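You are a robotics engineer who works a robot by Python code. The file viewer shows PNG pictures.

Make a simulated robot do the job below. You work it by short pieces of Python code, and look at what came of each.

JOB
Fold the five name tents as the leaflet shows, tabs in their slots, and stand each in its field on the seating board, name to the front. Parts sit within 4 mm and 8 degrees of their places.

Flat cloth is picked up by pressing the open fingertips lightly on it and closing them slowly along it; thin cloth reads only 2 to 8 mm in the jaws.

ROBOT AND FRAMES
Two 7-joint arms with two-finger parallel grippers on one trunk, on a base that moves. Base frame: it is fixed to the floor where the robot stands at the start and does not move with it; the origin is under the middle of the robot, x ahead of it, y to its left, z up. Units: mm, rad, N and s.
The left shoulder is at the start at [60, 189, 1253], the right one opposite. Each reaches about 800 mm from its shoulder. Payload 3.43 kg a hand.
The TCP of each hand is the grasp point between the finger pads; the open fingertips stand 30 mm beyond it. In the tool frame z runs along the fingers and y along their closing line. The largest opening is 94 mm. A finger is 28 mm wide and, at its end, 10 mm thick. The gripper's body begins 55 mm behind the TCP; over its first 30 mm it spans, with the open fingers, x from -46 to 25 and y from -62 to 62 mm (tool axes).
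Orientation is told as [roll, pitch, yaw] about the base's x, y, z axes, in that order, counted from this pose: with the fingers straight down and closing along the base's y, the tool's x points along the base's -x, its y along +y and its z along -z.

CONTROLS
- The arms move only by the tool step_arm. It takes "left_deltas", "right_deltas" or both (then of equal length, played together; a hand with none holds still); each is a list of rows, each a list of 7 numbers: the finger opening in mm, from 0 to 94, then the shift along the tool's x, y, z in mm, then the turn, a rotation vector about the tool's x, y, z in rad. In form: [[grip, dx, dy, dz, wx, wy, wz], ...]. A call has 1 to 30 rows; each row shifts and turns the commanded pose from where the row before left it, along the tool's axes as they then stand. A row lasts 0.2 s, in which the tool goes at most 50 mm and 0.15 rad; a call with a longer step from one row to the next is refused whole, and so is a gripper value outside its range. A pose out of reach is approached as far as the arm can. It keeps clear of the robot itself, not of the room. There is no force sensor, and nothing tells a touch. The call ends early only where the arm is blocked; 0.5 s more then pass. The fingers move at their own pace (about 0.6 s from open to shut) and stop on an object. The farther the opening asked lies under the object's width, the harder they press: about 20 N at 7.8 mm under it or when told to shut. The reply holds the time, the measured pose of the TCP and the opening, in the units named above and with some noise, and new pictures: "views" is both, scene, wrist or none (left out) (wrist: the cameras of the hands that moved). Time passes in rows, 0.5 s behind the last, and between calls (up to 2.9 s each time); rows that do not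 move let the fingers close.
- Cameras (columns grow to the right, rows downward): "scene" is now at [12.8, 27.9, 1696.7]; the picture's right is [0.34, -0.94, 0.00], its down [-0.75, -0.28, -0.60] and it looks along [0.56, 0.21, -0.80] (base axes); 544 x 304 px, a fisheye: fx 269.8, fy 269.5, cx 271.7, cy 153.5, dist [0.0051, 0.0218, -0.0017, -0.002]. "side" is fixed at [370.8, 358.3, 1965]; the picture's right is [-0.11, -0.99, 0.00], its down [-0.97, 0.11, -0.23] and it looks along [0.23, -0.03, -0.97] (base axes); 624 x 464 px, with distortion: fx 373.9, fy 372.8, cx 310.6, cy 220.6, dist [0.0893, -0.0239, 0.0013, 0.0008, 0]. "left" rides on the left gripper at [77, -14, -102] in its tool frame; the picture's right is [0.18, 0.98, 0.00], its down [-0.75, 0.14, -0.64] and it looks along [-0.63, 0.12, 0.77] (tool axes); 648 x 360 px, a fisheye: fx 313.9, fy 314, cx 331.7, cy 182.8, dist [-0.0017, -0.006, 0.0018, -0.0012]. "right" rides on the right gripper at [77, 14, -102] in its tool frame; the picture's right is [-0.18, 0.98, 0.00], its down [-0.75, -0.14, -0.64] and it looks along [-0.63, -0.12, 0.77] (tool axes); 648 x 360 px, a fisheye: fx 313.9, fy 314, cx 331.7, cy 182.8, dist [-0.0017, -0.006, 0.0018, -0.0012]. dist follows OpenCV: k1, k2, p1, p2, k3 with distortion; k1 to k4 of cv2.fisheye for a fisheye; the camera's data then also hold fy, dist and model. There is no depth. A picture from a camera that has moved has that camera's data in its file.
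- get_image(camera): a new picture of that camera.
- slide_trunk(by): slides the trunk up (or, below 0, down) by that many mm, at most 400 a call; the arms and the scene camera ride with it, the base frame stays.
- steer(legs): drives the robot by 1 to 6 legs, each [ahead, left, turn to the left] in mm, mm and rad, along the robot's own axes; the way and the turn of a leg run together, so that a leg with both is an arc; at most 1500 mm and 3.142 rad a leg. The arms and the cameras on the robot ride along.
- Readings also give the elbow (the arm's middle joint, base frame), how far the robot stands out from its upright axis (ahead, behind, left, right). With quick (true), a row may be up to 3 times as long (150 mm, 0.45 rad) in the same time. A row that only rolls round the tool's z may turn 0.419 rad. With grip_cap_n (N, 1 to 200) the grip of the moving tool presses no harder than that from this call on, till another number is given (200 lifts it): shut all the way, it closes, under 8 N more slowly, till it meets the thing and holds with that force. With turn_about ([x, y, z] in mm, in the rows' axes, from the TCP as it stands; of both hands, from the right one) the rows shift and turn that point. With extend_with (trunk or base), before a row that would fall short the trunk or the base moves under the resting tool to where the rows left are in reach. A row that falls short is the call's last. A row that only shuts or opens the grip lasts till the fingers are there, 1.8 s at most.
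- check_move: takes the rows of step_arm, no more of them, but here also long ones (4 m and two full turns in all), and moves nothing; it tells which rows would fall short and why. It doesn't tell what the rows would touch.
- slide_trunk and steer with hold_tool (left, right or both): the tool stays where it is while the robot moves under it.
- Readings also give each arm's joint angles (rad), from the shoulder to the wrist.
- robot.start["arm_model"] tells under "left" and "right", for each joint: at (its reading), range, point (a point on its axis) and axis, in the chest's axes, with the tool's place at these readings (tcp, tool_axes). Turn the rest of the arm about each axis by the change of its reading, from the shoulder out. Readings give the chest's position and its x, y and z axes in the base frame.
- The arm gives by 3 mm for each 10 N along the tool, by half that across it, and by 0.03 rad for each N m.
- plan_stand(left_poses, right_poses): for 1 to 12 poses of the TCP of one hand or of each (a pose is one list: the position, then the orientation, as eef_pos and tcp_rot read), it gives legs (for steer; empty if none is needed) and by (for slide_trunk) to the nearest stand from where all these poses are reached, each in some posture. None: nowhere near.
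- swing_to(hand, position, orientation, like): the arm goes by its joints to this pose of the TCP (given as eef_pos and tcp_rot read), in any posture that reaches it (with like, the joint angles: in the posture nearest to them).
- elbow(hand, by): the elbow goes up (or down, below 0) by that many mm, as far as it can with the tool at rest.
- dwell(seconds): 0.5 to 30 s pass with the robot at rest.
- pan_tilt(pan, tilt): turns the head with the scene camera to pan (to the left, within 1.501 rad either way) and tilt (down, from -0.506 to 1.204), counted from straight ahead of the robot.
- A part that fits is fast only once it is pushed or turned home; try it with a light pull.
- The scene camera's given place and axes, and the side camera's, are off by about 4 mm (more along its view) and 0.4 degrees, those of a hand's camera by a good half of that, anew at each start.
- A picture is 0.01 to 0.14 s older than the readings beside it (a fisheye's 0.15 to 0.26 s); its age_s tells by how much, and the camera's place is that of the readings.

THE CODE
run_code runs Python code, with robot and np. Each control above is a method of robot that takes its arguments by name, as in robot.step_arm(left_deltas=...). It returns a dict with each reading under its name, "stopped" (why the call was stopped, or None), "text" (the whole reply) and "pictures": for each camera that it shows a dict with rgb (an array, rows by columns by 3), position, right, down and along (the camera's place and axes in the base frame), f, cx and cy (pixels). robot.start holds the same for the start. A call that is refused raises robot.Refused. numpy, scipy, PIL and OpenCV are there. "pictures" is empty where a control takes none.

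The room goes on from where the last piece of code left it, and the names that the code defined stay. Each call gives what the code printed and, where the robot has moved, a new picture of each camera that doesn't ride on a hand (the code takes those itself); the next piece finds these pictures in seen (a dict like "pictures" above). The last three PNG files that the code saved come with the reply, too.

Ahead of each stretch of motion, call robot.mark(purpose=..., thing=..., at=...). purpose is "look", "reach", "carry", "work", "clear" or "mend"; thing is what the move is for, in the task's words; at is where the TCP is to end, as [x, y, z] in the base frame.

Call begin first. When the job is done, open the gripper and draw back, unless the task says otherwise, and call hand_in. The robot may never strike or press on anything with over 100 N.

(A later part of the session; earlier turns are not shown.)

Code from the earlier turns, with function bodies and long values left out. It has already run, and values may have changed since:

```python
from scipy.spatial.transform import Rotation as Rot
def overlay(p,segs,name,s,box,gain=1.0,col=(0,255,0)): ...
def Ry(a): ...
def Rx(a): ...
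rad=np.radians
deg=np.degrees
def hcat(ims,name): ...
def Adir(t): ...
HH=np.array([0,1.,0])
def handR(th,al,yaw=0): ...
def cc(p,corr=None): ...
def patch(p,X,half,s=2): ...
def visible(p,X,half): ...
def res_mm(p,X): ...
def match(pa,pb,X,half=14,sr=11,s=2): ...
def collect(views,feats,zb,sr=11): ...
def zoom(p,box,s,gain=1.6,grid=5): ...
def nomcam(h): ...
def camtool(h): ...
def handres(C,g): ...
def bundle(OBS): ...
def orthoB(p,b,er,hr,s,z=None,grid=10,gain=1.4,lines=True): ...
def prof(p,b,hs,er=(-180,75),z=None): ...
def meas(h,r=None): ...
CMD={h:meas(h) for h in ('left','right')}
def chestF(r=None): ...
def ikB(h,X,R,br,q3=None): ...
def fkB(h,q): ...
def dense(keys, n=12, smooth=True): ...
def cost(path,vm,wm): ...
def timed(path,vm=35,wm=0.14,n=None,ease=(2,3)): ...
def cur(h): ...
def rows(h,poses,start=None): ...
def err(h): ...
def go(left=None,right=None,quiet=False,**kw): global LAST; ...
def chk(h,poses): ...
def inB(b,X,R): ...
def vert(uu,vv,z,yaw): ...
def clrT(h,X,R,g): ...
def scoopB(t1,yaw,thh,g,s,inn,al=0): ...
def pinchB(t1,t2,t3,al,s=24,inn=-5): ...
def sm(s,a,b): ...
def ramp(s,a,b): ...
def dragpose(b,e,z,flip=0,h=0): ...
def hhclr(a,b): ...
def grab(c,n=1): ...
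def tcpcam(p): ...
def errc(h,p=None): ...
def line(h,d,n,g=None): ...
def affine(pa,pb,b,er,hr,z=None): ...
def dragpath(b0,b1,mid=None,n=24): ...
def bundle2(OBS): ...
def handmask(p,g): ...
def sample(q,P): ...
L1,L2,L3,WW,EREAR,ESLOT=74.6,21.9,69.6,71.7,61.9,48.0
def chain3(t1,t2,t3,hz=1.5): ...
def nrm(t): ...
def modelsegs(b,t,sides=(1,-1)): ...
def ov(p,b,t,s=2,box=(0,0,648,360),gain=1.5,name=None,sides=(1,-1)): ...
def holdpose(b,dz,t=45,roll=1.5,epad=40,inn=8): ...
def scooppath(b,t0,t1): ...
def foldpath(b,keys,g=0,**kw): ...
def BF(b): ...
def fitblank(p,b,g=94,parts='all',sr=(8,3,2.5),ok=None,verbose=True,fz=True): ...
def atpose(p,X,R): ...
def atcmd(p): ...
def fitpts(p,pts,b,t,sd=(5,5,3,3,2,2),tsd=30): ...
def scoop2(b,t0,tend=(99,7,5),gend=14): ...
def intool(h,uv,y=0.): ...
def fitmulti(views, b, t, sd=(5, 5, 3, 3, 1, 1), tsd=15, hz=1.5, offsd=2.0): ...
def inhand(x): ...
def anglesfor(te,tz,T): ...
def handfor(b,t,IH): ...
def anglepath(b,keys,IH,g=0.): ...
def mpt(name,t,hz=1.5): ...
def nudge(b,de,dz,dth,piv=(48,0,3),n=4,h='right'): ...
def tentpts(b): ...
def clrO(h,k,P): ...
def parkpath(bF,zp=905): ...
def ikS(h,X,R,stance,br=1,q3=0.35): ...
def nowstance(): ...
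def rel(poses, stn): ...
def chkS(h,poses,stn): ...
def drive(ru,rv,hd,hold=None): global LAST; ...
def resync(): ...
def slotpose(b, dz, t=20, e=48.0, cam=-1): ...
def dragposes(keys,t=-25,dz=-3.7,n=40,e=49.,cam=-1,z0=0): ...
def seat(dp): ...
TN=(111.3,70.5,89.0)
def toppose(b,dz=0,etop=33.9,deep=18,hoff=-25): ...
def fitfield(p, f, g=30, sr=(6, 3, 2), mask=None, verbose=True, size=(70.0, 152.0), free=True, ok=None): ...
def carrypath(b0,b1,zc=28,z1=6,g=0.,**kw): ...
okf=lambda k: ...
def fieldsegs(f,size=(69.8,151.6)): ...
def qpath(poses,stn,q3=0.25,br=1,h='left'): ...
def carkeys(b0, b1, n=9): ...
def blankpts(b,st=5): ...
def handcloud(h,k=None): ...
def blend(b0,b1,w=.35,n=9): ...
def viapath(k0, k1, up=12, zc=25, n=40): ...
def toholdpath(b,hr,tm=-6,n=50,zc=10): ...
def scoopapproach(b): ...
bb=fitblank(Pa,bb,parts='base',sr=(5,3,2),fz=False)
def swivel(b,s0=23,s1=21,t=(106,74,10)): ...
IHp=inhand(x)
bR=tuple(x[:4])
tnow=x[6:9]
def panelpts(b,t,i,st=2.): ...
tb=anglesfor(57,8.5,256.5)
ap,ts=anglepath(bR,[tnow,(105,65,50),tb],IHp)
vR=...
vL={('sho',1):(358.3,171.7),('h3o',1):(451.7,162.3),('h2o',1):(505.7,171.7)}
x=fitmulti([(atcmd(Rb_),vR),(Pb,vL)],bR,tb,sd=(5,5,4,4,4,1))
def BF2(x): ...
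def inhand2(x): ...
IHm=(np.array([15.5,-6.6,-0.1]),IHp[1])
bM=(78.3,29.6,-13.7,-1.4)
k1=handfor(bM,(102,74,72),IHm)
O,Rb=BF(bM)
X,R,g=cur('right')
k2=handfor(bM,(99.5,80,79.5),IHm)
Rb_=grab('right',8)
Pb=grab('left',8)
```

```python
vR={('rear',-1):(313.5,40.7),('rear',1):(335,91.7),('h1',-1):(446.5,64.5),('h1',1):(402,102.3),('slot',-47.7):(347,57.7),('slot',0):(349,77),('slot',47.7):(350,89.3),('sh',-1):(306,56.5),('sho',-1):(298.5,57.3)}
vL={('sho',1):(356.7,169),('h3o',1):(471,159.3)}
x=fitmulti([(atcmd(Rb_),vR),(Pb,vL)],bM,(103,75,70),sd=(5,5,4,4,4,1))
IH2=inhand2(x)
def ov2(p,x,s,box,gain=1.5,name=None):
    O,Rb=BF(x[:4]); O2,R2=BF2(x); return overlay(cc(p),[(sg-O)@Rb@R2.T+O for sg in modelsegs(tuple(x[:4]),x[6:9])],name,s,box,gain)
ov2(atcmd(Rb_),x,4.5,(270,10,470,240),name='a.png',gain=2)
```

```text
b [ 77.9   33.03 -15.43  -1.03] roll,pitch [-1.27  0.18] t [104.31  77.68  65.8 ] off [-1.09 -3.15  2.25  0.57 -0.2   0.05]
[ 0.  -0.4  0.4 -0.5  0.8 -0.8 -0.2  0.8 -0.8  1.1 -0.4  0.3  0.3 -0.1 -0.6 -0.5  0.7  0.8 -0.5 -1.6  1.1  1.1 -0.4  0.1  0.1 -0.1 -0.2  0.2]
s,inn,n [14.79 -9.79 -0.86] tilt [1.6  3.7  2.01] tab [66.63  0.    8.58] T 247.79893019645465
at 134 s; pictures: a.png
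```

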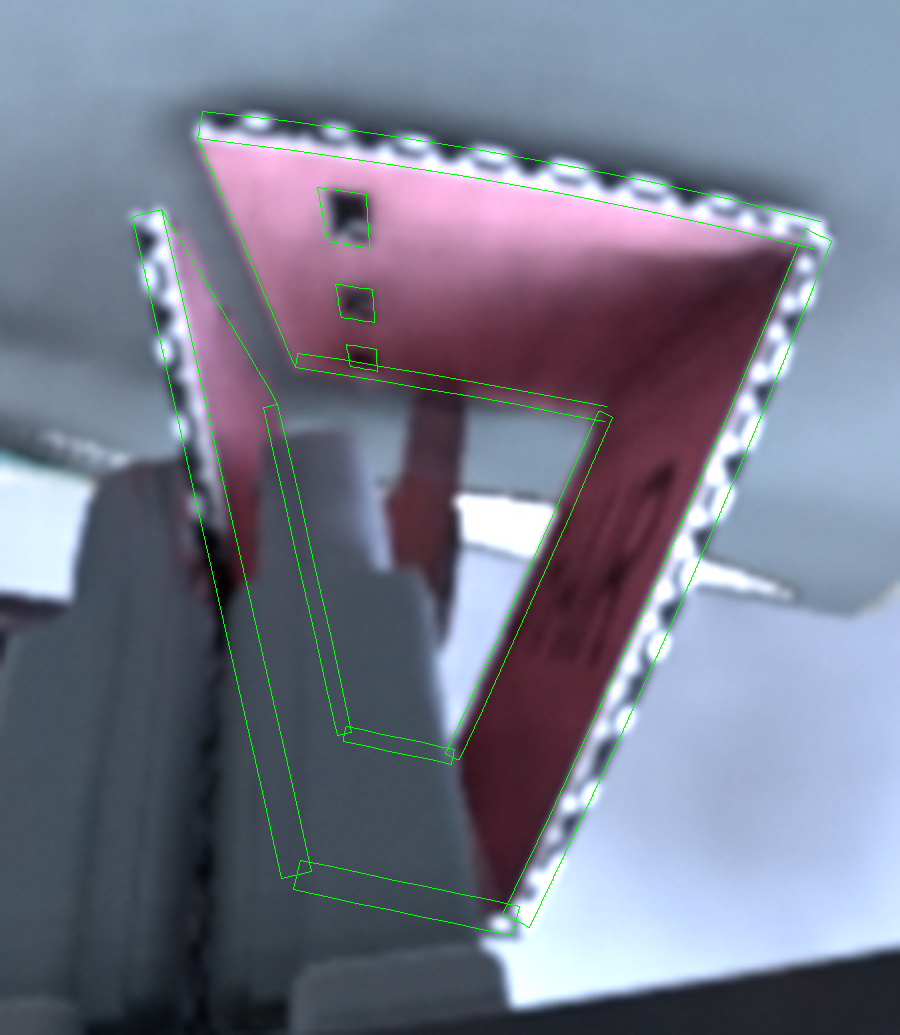

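```python
def handfor2(x,t,IH):
    O,Rb=BF2(x); T=sum(t); F=np.c_[Adir(T),HH,nrm(T)]; return O+Rb@(chain3(*t)[2]-HH*WW+F@IH[0]),Rb@F@IH[1]
tt=np.array([98.5,81.5,77.0]); print(chain3(*tt)[3])
path=[handfor2(x,x[6:9]+(tt-x[6:9])*f,IH2)+(0.,) for f in np.linspace(0,1,12)]
O,Rb=BF2(x); print(Rb.T@(path[0][0]-cur('right')[0]),Rb.T@(path[-1][0]-path[0][0]))
go(right=timed(path,vm=3,wm=.04,ease=(1,1)))
Rb_=grab('right',8); Pb=grab('left',8)
x2=x.copy(); x2[6:9]=tt
hcat([ov2(atcmd(Rb_),x2,3,(230,0,520,270)),ov(Pb,bb,tt,3,(300,0,560,270))],'a.png')
zoom(Rb_,(250,0,450,160),6,gain=2,grid=10).save('b.png')
```

```text
[48.58  0.    7.46]
[ 0. -0. -0.] [-9.62  0.    1.41]
right at [ 92.53 -53.38 822.7 ] err [0.01 0.75 0.8 ] [-0.06 -0.12 -0.3 ] w 6.1 q [  12.   58.   19.   81. -115.  -63.   12.] t 135.2
at 135 s; pictures: scene, side, a.png, b.png
```

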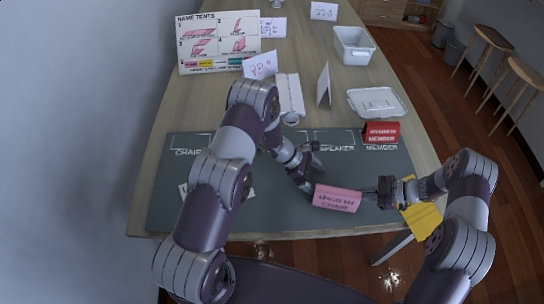

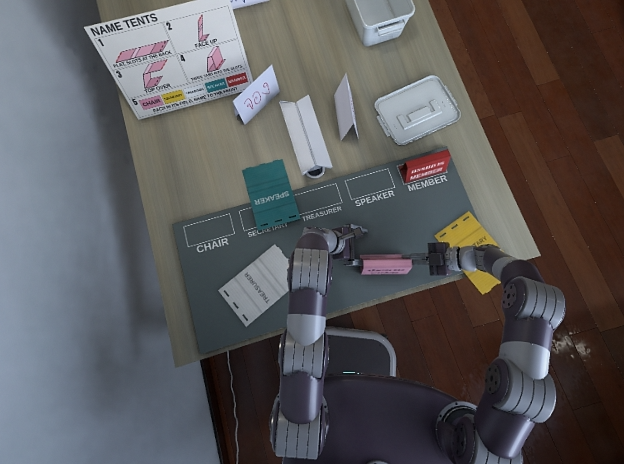

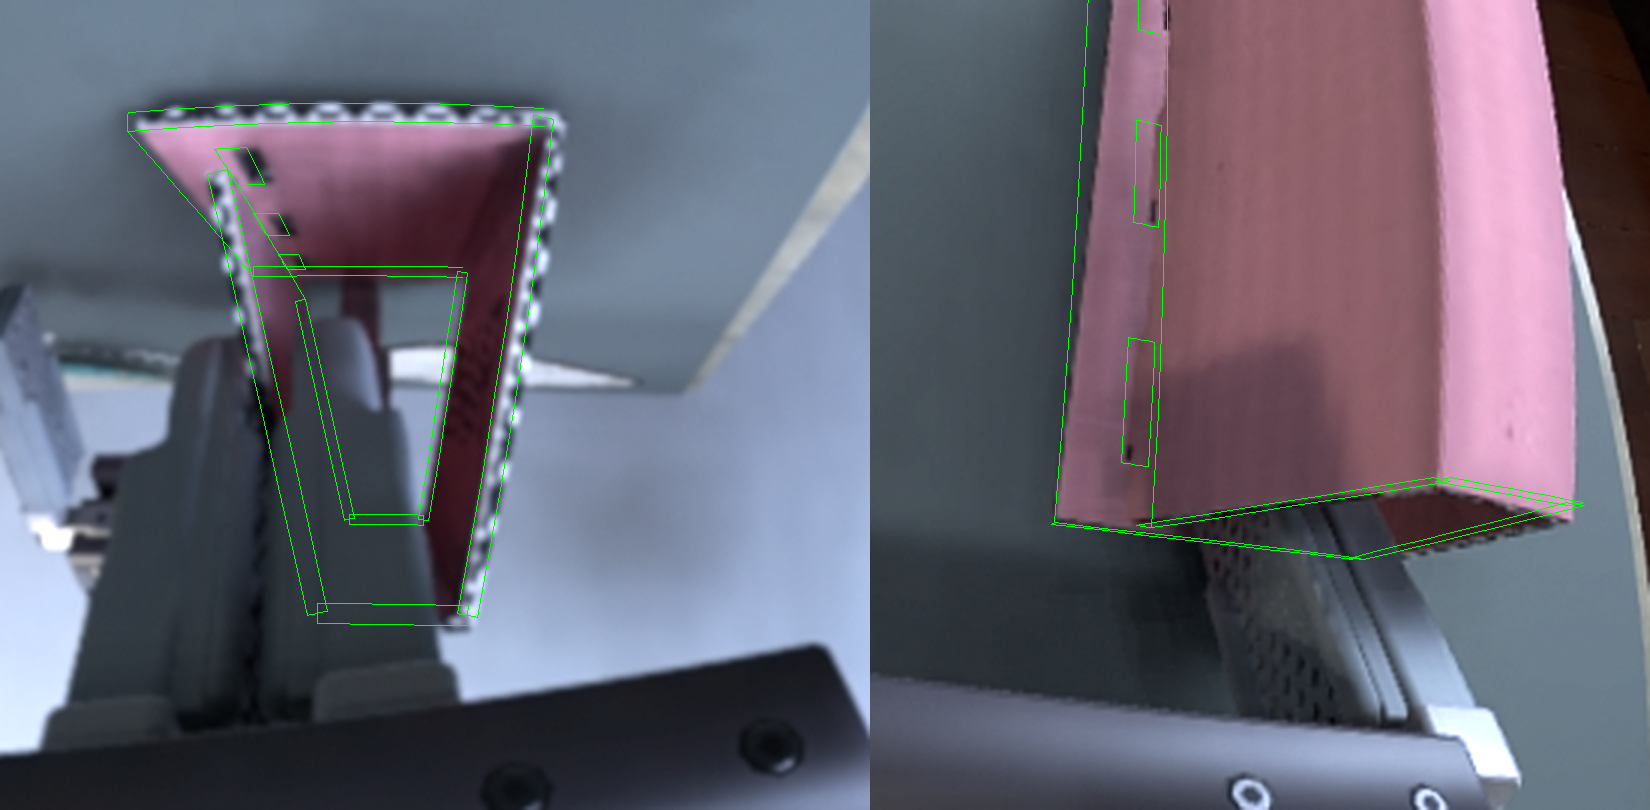

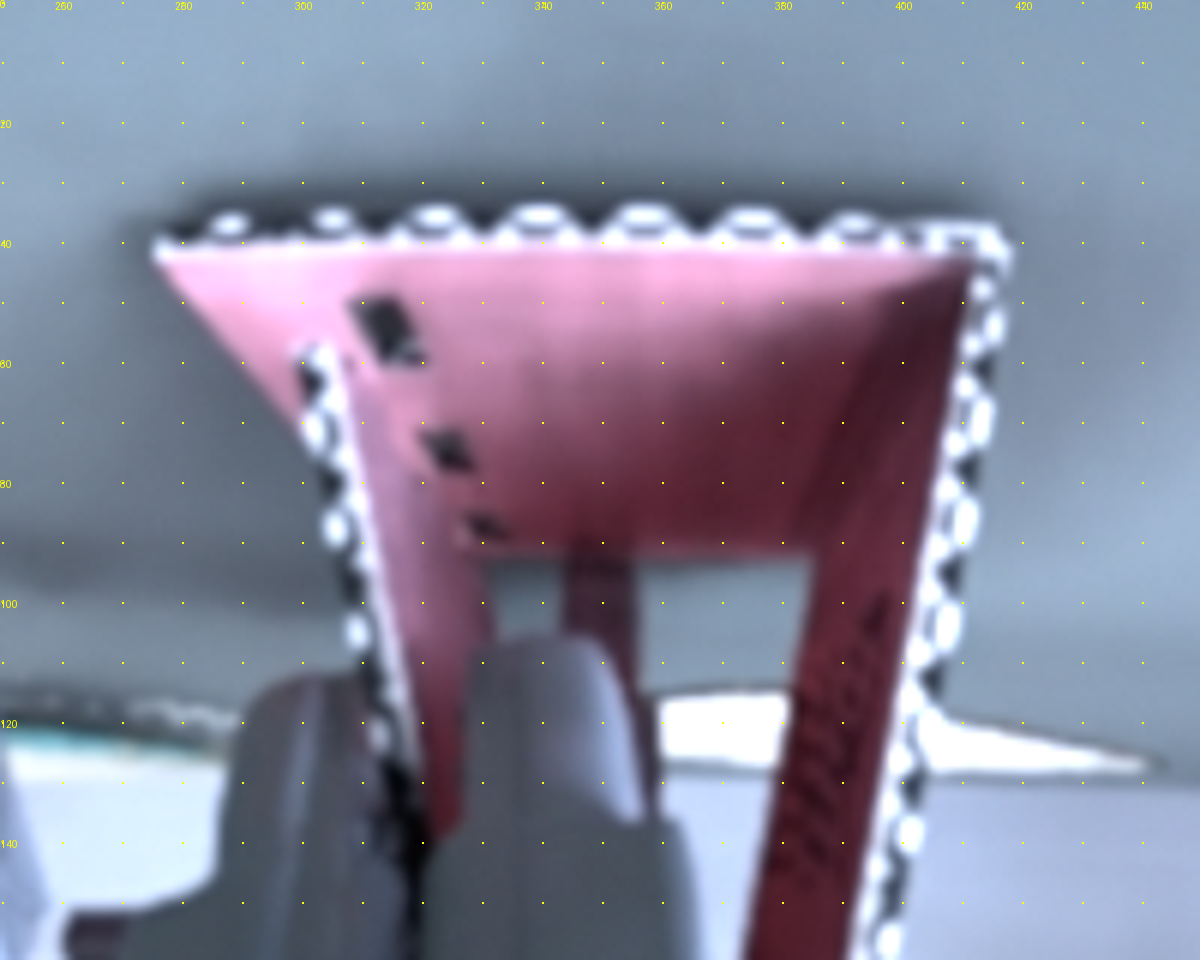

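```python
vR={('rear',-1):(276,43),('h1',-1):(411.5,42.7),('h1',1):(384.5,92.3),('slot',-47.7):(313.7,54.7),('slot',0):(324,74.7),('slot',47.7):(330.5,87.3),('sh',-1):(305.5,57.5),('sho',-1):(298.5,58.5)}
vL={('h3o',1):(489.3,161.7),('rear',1):(362,173.7)}
x=fitmulti([(atcmd(Rb_),vR),(Pb,vL)],tuple(x[:4]),tt,sd=(5,5,4,4,4,1))
IH2=inhand2(x)
hcat([ov2(atcmd(Rb_),x,4.5,(270,10,470,240),gain=2),zoom(Pb,(350,0,420,190),5.4,gain=2,grid=10)],'a.png')
```

```text
b [ 75.57  33.   -15.15  -0.51] roll,pitch [-1.19  0.59] t [98.79 80.47 76.45] off [ 1.17 -2.1   1.02  0.83 -0.08 -0.05]
[-0.2 -0.4  0.1 -0.7  0.4  0.5  0.2  1.  -0.3  0.1 -0.5 -0.2 -0.3 -0.5  0.3  0.7  0.6 -1.   0.5  1.7 -0.2 -0.1 -0.1  0.3  0.2 -0.3]
s,inn,n [15.39 -9.24 -1.45] tilt [1.81 4.59 1.47] tab [50.48  0.    8.06] T 255.70760557020583
at 135 s; pictures: a.png
```

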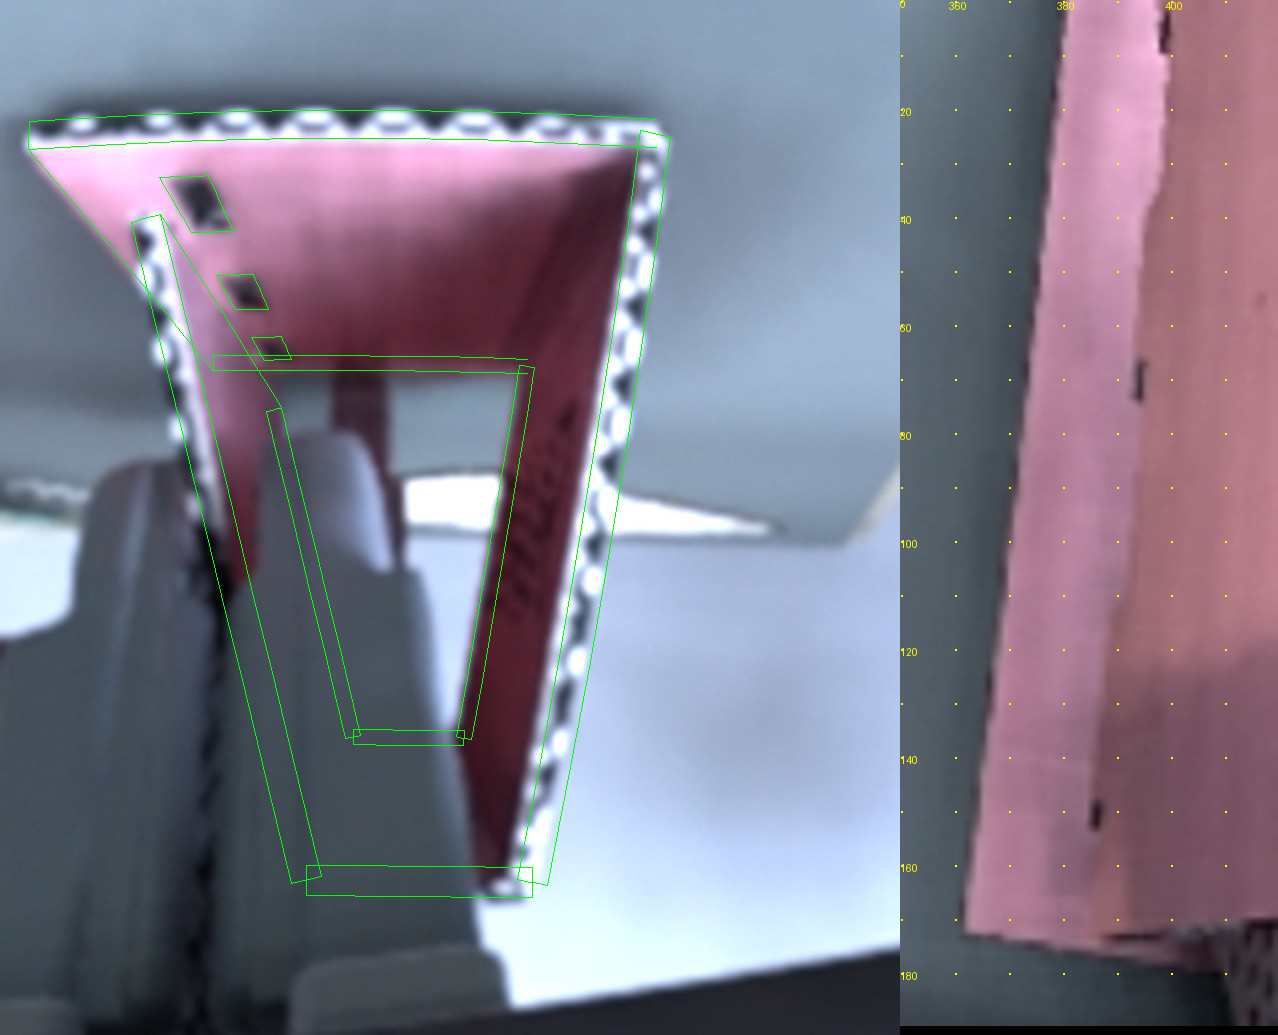

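```python
def movepath(x,tt,IH,roll=None,de=0,n=12):
    out=[]
    for f in np.linspace(0,1,n):
        X,R=handfor2(x,x[6:9]+(np.array(tt)-x[6:9])*f,IH); O,Rb=BF(x[:4])
        dz=0 if roll is None else -135*rad(roll-x[4])*f
        out.append((X+Rb@[de*f,0,dz],R,0.))
    return out
tt=np.array([103.5,81,77.8]); print(chain3(*tt)[3])
path=movepath(x,tt,IH2,roll=-0.8)
robot.mark(purpose='work',thing='push the tabs of the CHAIR tent into its slots',at=[float(v) for v in handfor2(x,TN,IH2)[0]])
go(right=timed(path,vm=2.5,wm=.035,ease=(1,1)))
Rb_=grab('right',8); Pb=grab('left',8)
x2=x.copy(); x2[6:9]=tt
hcat([ov2(atcmd(Rb_),x2,4,(250,10,450,240),gain=2),zoom(Pb,(350,0,420,190),4.8,gain=2,grid=10)],'a.png')
zoom(Rb_,(250,0,450,160),6,gain=2,grid=10).save('b.png')
```

```text
[48.57  0.    3.35]
right at [ 97.77 -56.37 819.4 ] err [ 1.22 -1.07  2.14] [-0.06 -0.28  0.15] w 6.4 q [  11.   62.   17.   77. -120.  -66.   22.] t 136.5
at 137 s; pictures: scene, side, a.png, b.png
```

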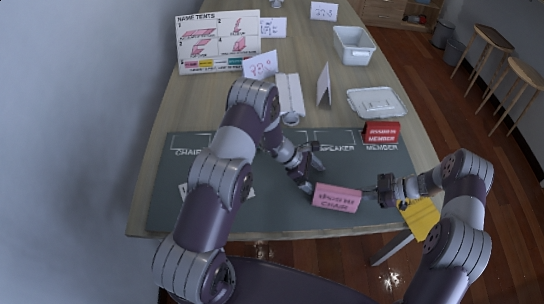

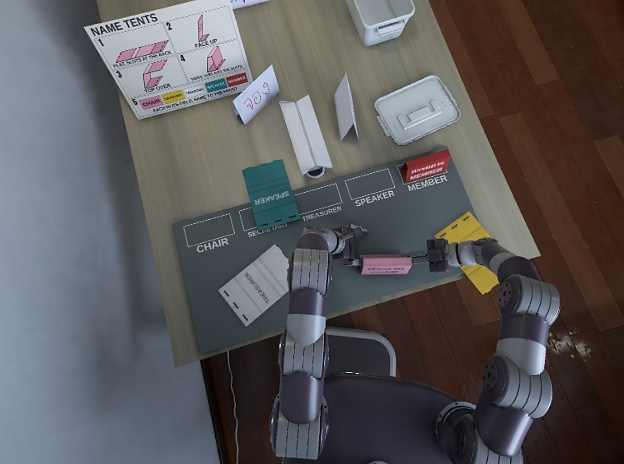

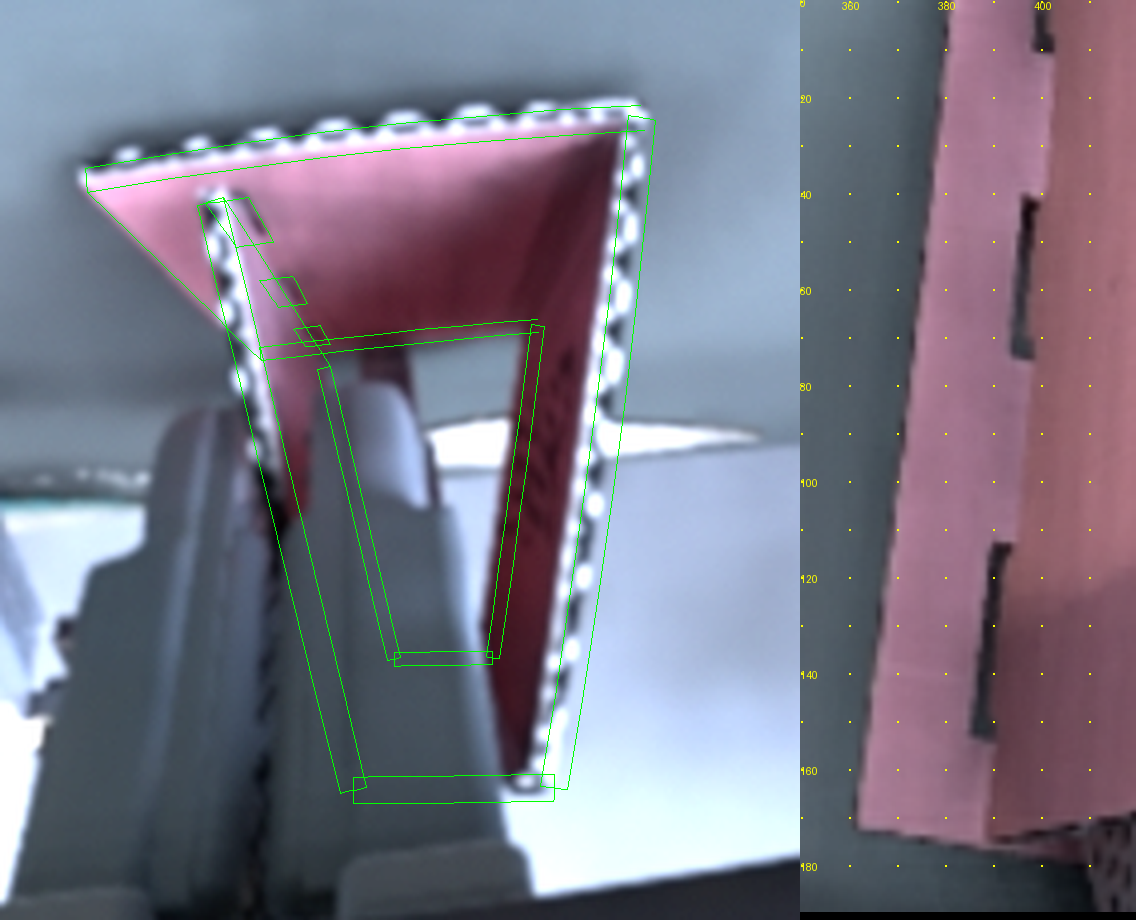

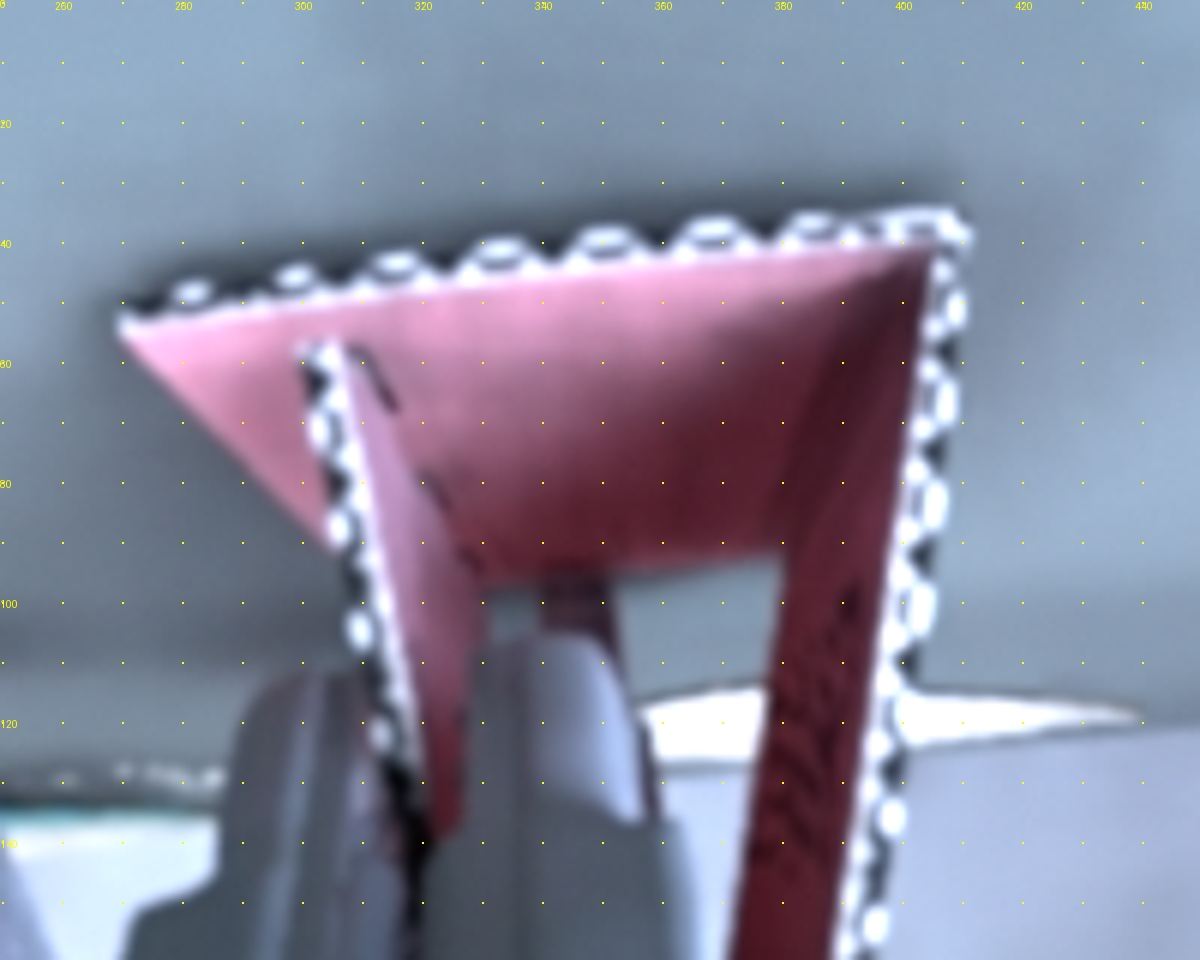

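```python
x3=x.copy(); x3[6:9]=tt; x3[4]=x[4]
X,R,g=cur('right'); p0=handfor2(x3,tt,IH2); off=X-p0[0]
path=[(Xp+off,Rp,0.) for Xp,Rp,_ in movepath(x3,TN,IH2,roll=x[4]+1.4,de=0.8)]
O,Rb=BF(x[:4]); print(Rb.T@(path[-1][0]-X), deg(Rot.from_matrix(path[-1][1]@R.T).as_rotvec()@Rb))
go(right=timed(path,vm=2.5,wm=.04,ease=(1,1)))
Rb_=grab('right',8); Pb=grab('left',8); print(errc('right',Rb_))
x2=x.copy(); x2[6:9]=TN; x2[4]=0
hcat([ov2(atcmd(Rb_),x2,4,(250,10,450,240),gain=2),zoom(Pb,(350,0,520,200),4.6,gain=2,grid=10)],'a.png')
zoom(Rb_,(250,0,450,160),6,gain=2,grid=10).save('b.png')
```

```text
[ 8.25 -0.05 -5.73] [ 0.    8.5  -0.18]
right at [104.72 -58.96 814.7 ] err [ 0.21 -1.45  3.17] [-0.03 -0.93 -0.15] w 6.4 q [  10.   67.   13.   72. -125.  -70.   34.] t 138.0
(array([-1.11, -1.05,  5.  ]), array([ 0.09, -0.87, -0.09]), array([0., 0., 0.]))
at 138 s; pictures: scene, side, a.png, b.png
```

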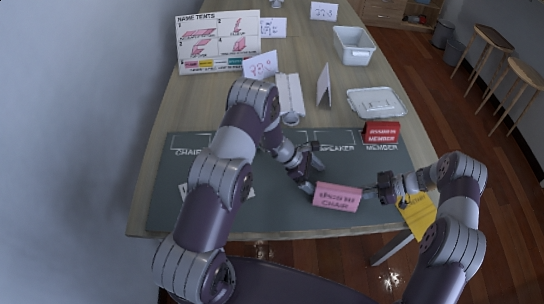

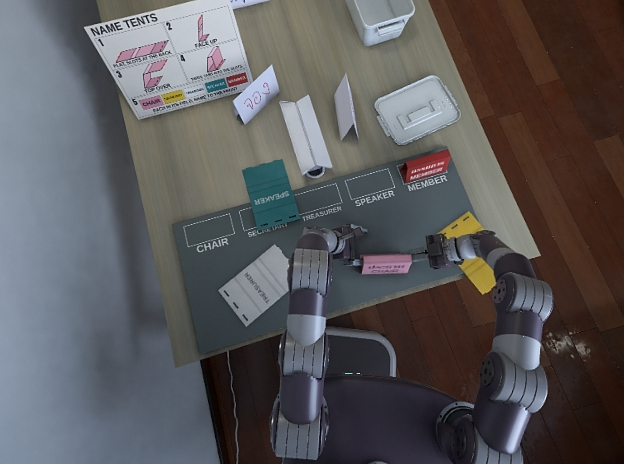

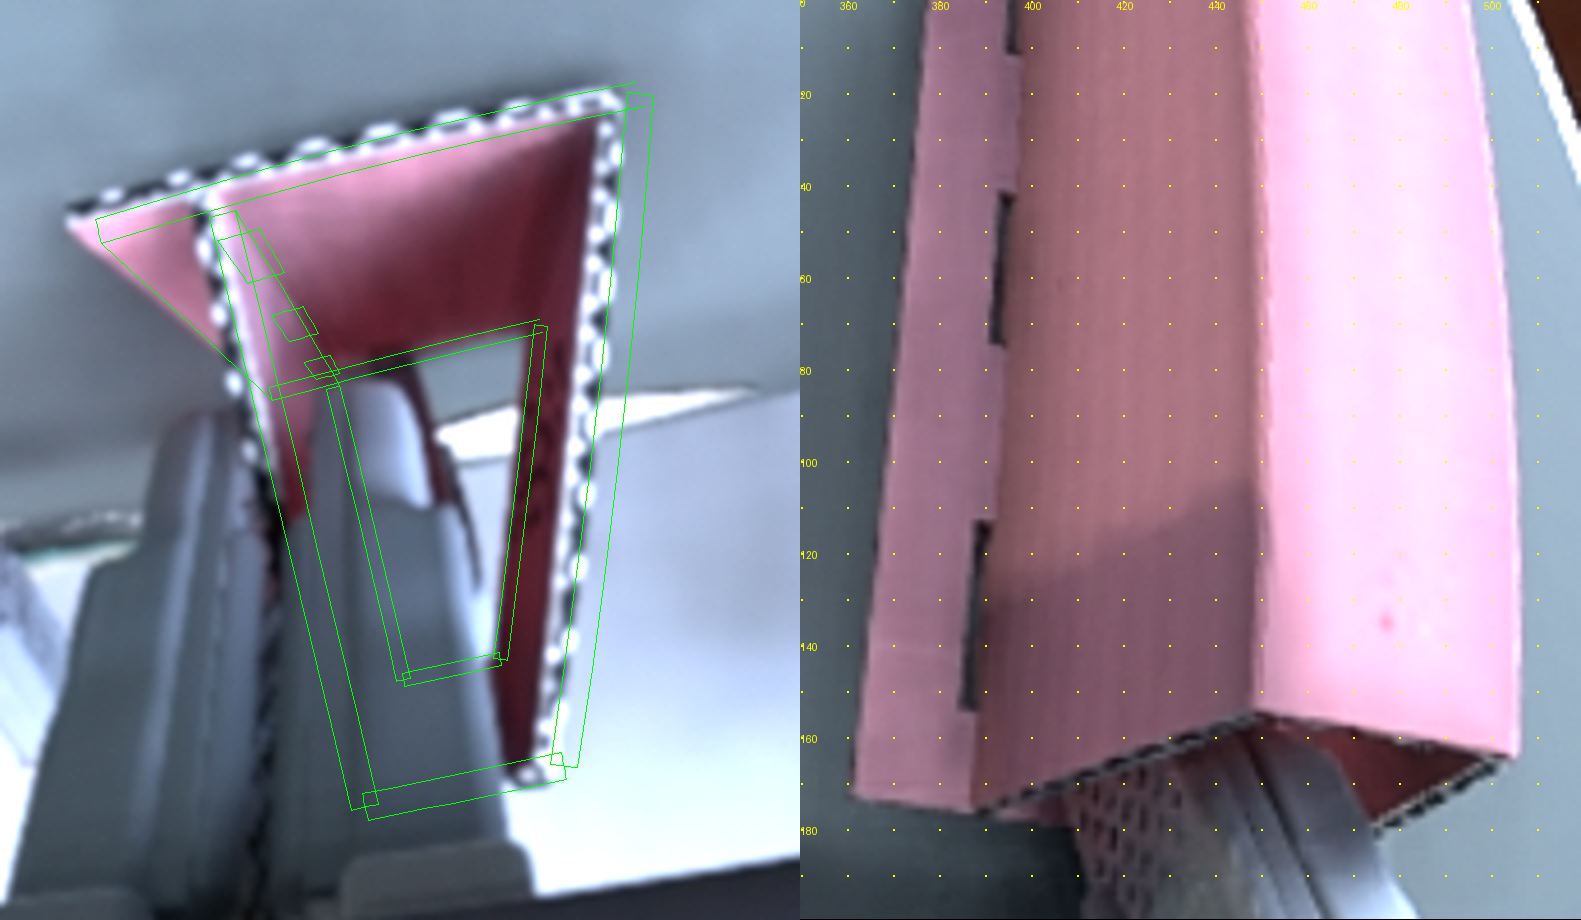

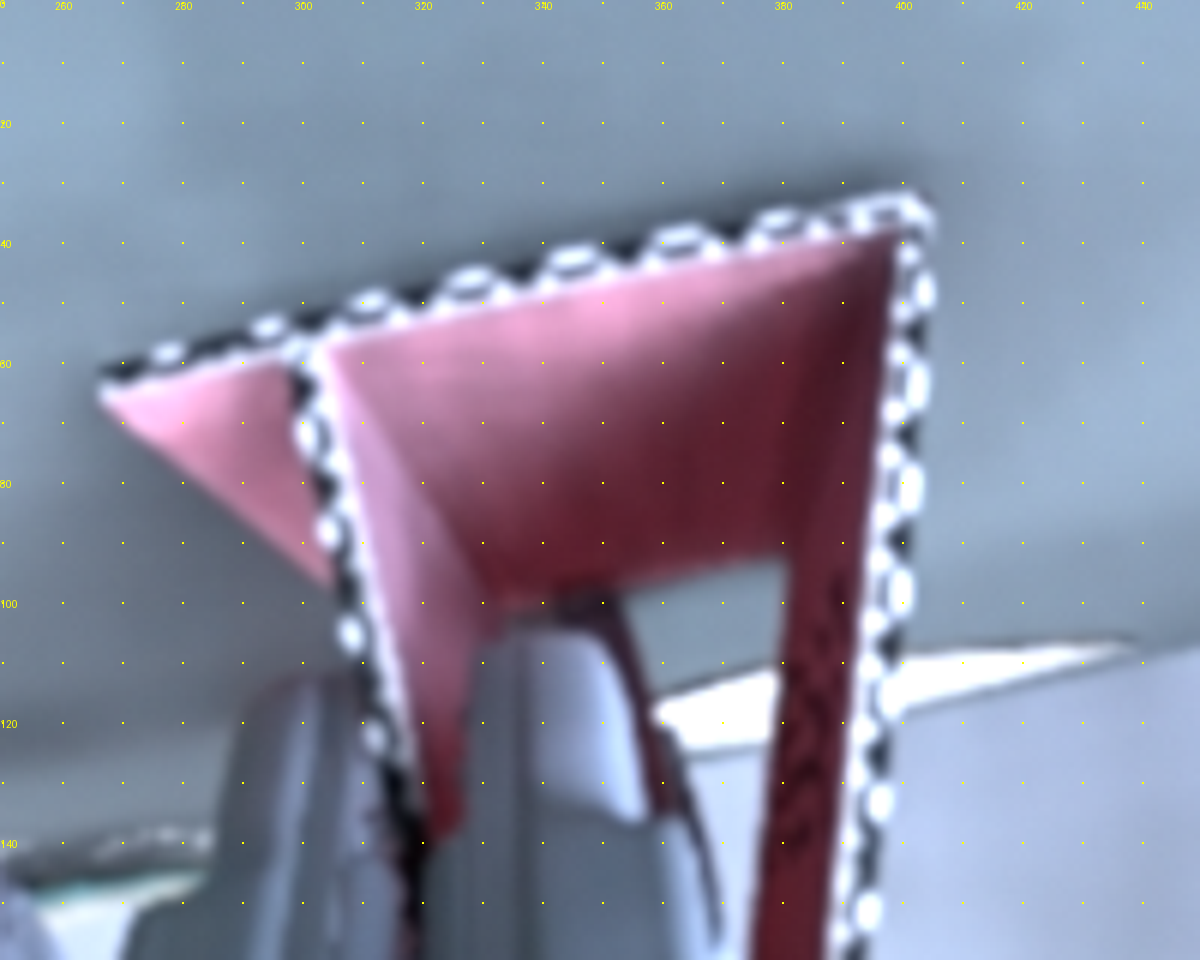

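```python
robot.mark(purpose='work',thing='light pull on the tabs of the CHAIR tent',at=[float(v) for v in cur('right')[0]+[0,0,7]])
go(right=line('right',[0,0,7.5],3))
Rc=grab('right',8); Pc=grab('left',8); print(errc('right',Rc))
hcat([zoom(Rb_,(250,10,450,130),4,gain=2,grid=10),zoom(Rc,(250,10,450,130),4,gain=2,grid=10)],'a.png')
hcat([zoom(Pb,(350,0,520,200),4,gain=1.6,grid=10),zoom(Pc,(350,0,520,200),4,gain=1.6,grid=10)],'b.png')
```

```text
right at [104.53 -57.81 820.7 ] err [ 0.02 -0.3   1.67] [-0.53 -0.63 -0.12] w 6.3 q [  10.   66.   13.   73. -125.  -70.   34.] t 138.9
(array([0.77, 0.85, 2.07]), array([-0.46, -0.51, -0.21]), array([0., 0., 0.]))
at 139 s; pictures: scene, side, a.png, b.png
```

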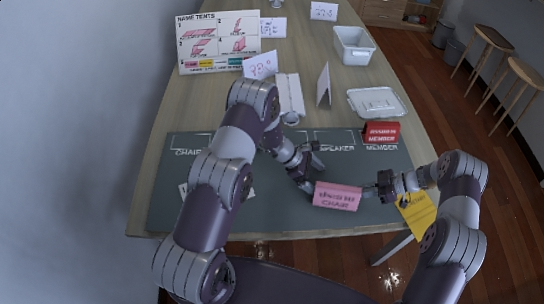

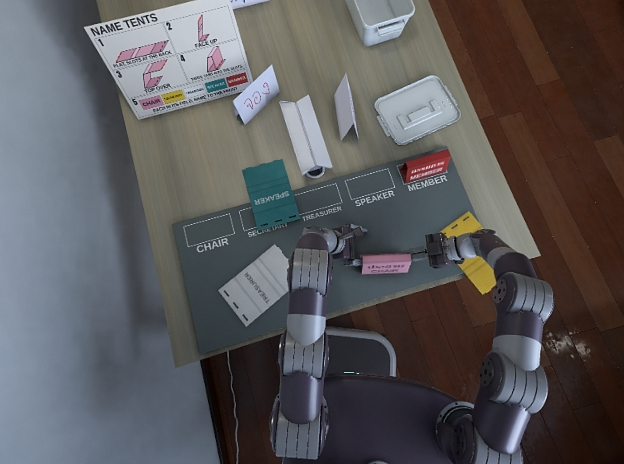

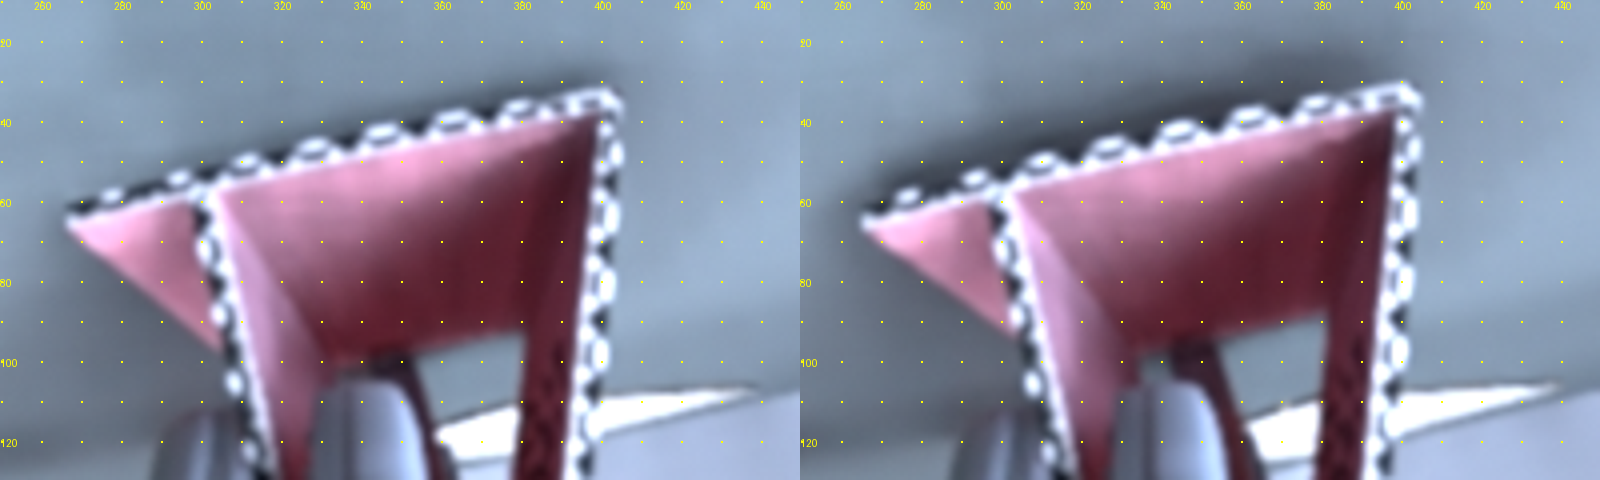

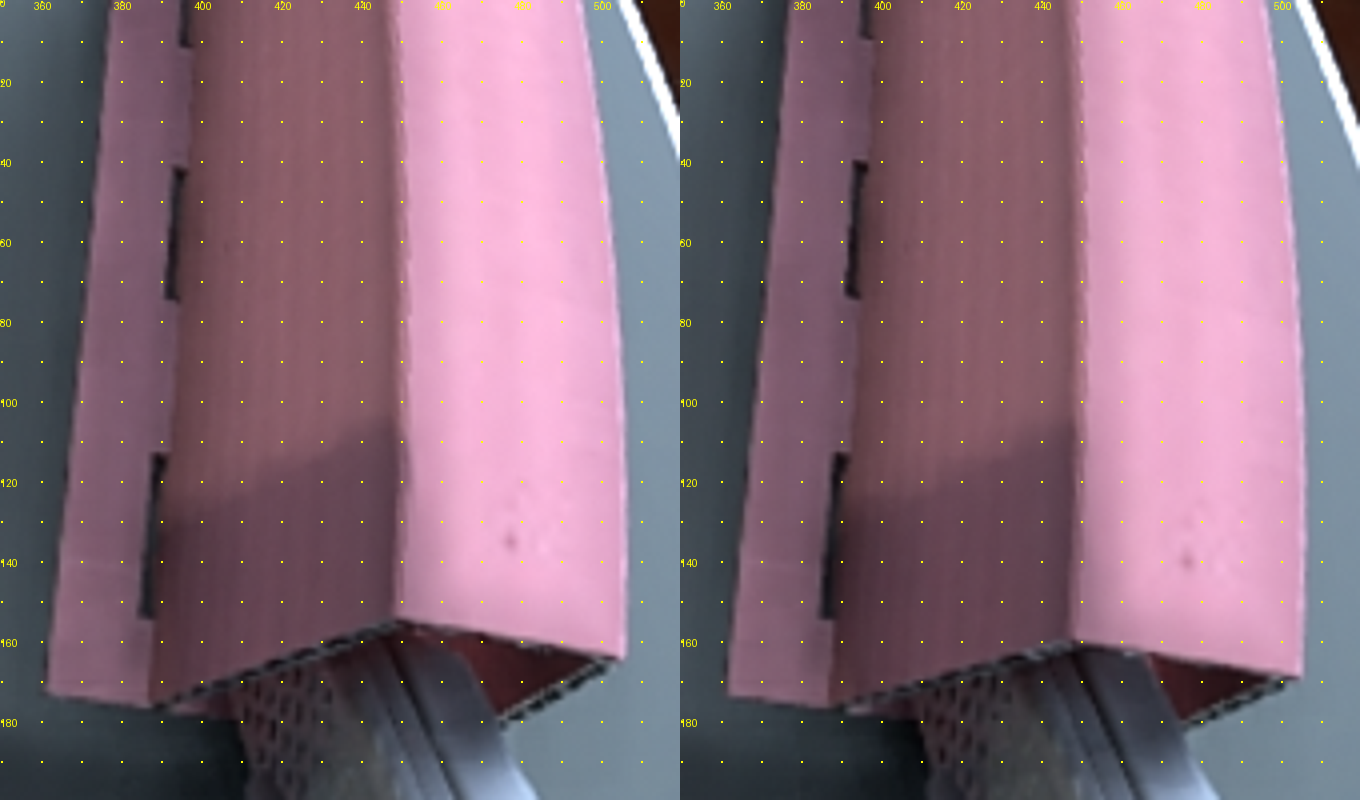

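```python
def ovtop(p,b,name=None): return ov(atcmd(p),b,TN,2.6,(150,0,500,260),name=name)
O,Rb=BF((78,28,-14.3)); X,R,g=cur('right'); X1=X+[0,0,-4.5]
pp=[(X+[0,0,-2.5],R,0.),(X1,R,0.),(X1,R,13.)]+timed(dense([(X1,R,13.),(X1+Rb@[0,-36,10],R,13.)]),vm=12,ease=(1,1))
robot.mark(purpose='clear',thing='CHAIR name tent',at=[float(v) for v in pp[-1][0]])
go(right=pp)
Rc=grab('right',6); Pc=grab('left',6)
bb2=fitblank(Pc,bb,parts='base',sr=(6,3,2),fz=False,ok=lambda f:(f[0]=='edge' and f[3]==1) or (f[0]=='edge' and f[4]==1 and f[1]>52))
hcat([zoom(Rc,(220,10,480,240),3,gain=1.6,grid=0),ov(Pc,bb2,TN,3,(300,0,560,230))],'a.png')
```

```text
right at [ 96.31 -92.8  827.2 ] err [ 0.69 -0.41  2.67] [ 0.04  0.13 -0.23] w 13.1 q [  14.   67.   11.   70. -129.  -74.   36.] t 141.4
left [ 79.95  30.96 -13.62  -0.  ] {('edge', 0, 1): (2, 0.0), ('edge', 1, 0): (13, 0.0)}
at 141 s; pictures: scene, side, a.png
```

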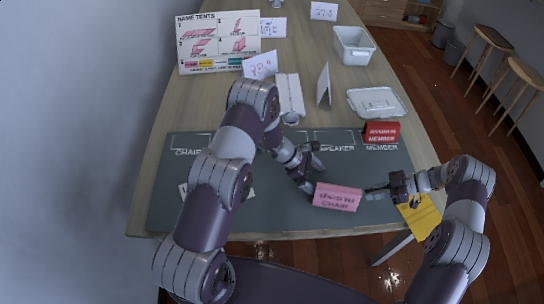

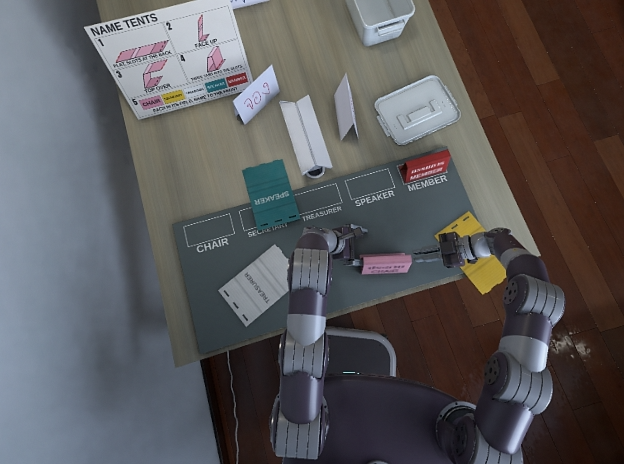

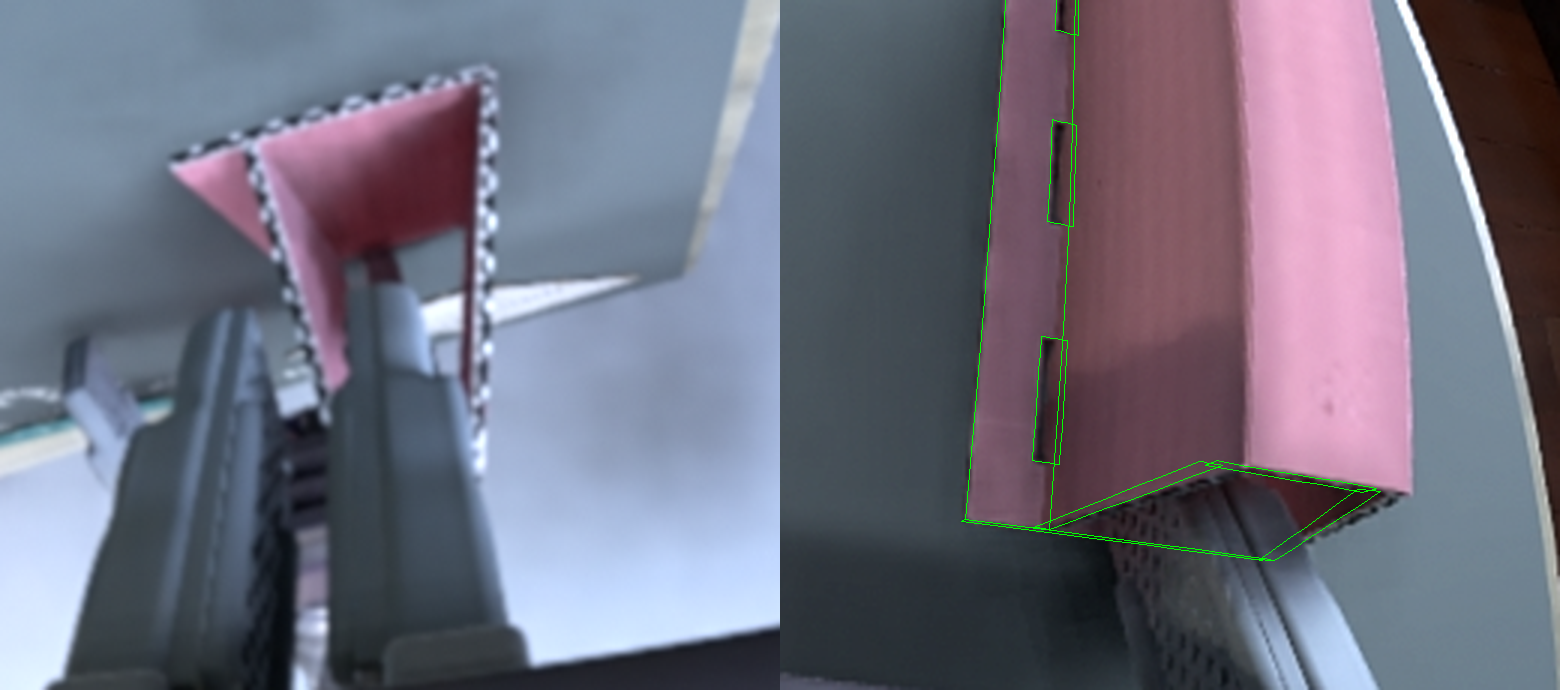

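```python
hcat([zoom(Rc,(265,20,400,150),6,gain=1.8,grid=10),zoom(Pc,(350,90,520,200),5,gain=1.8,grid=10)],'a.png')
```

```text
at 141 s; pictures: a.png
```

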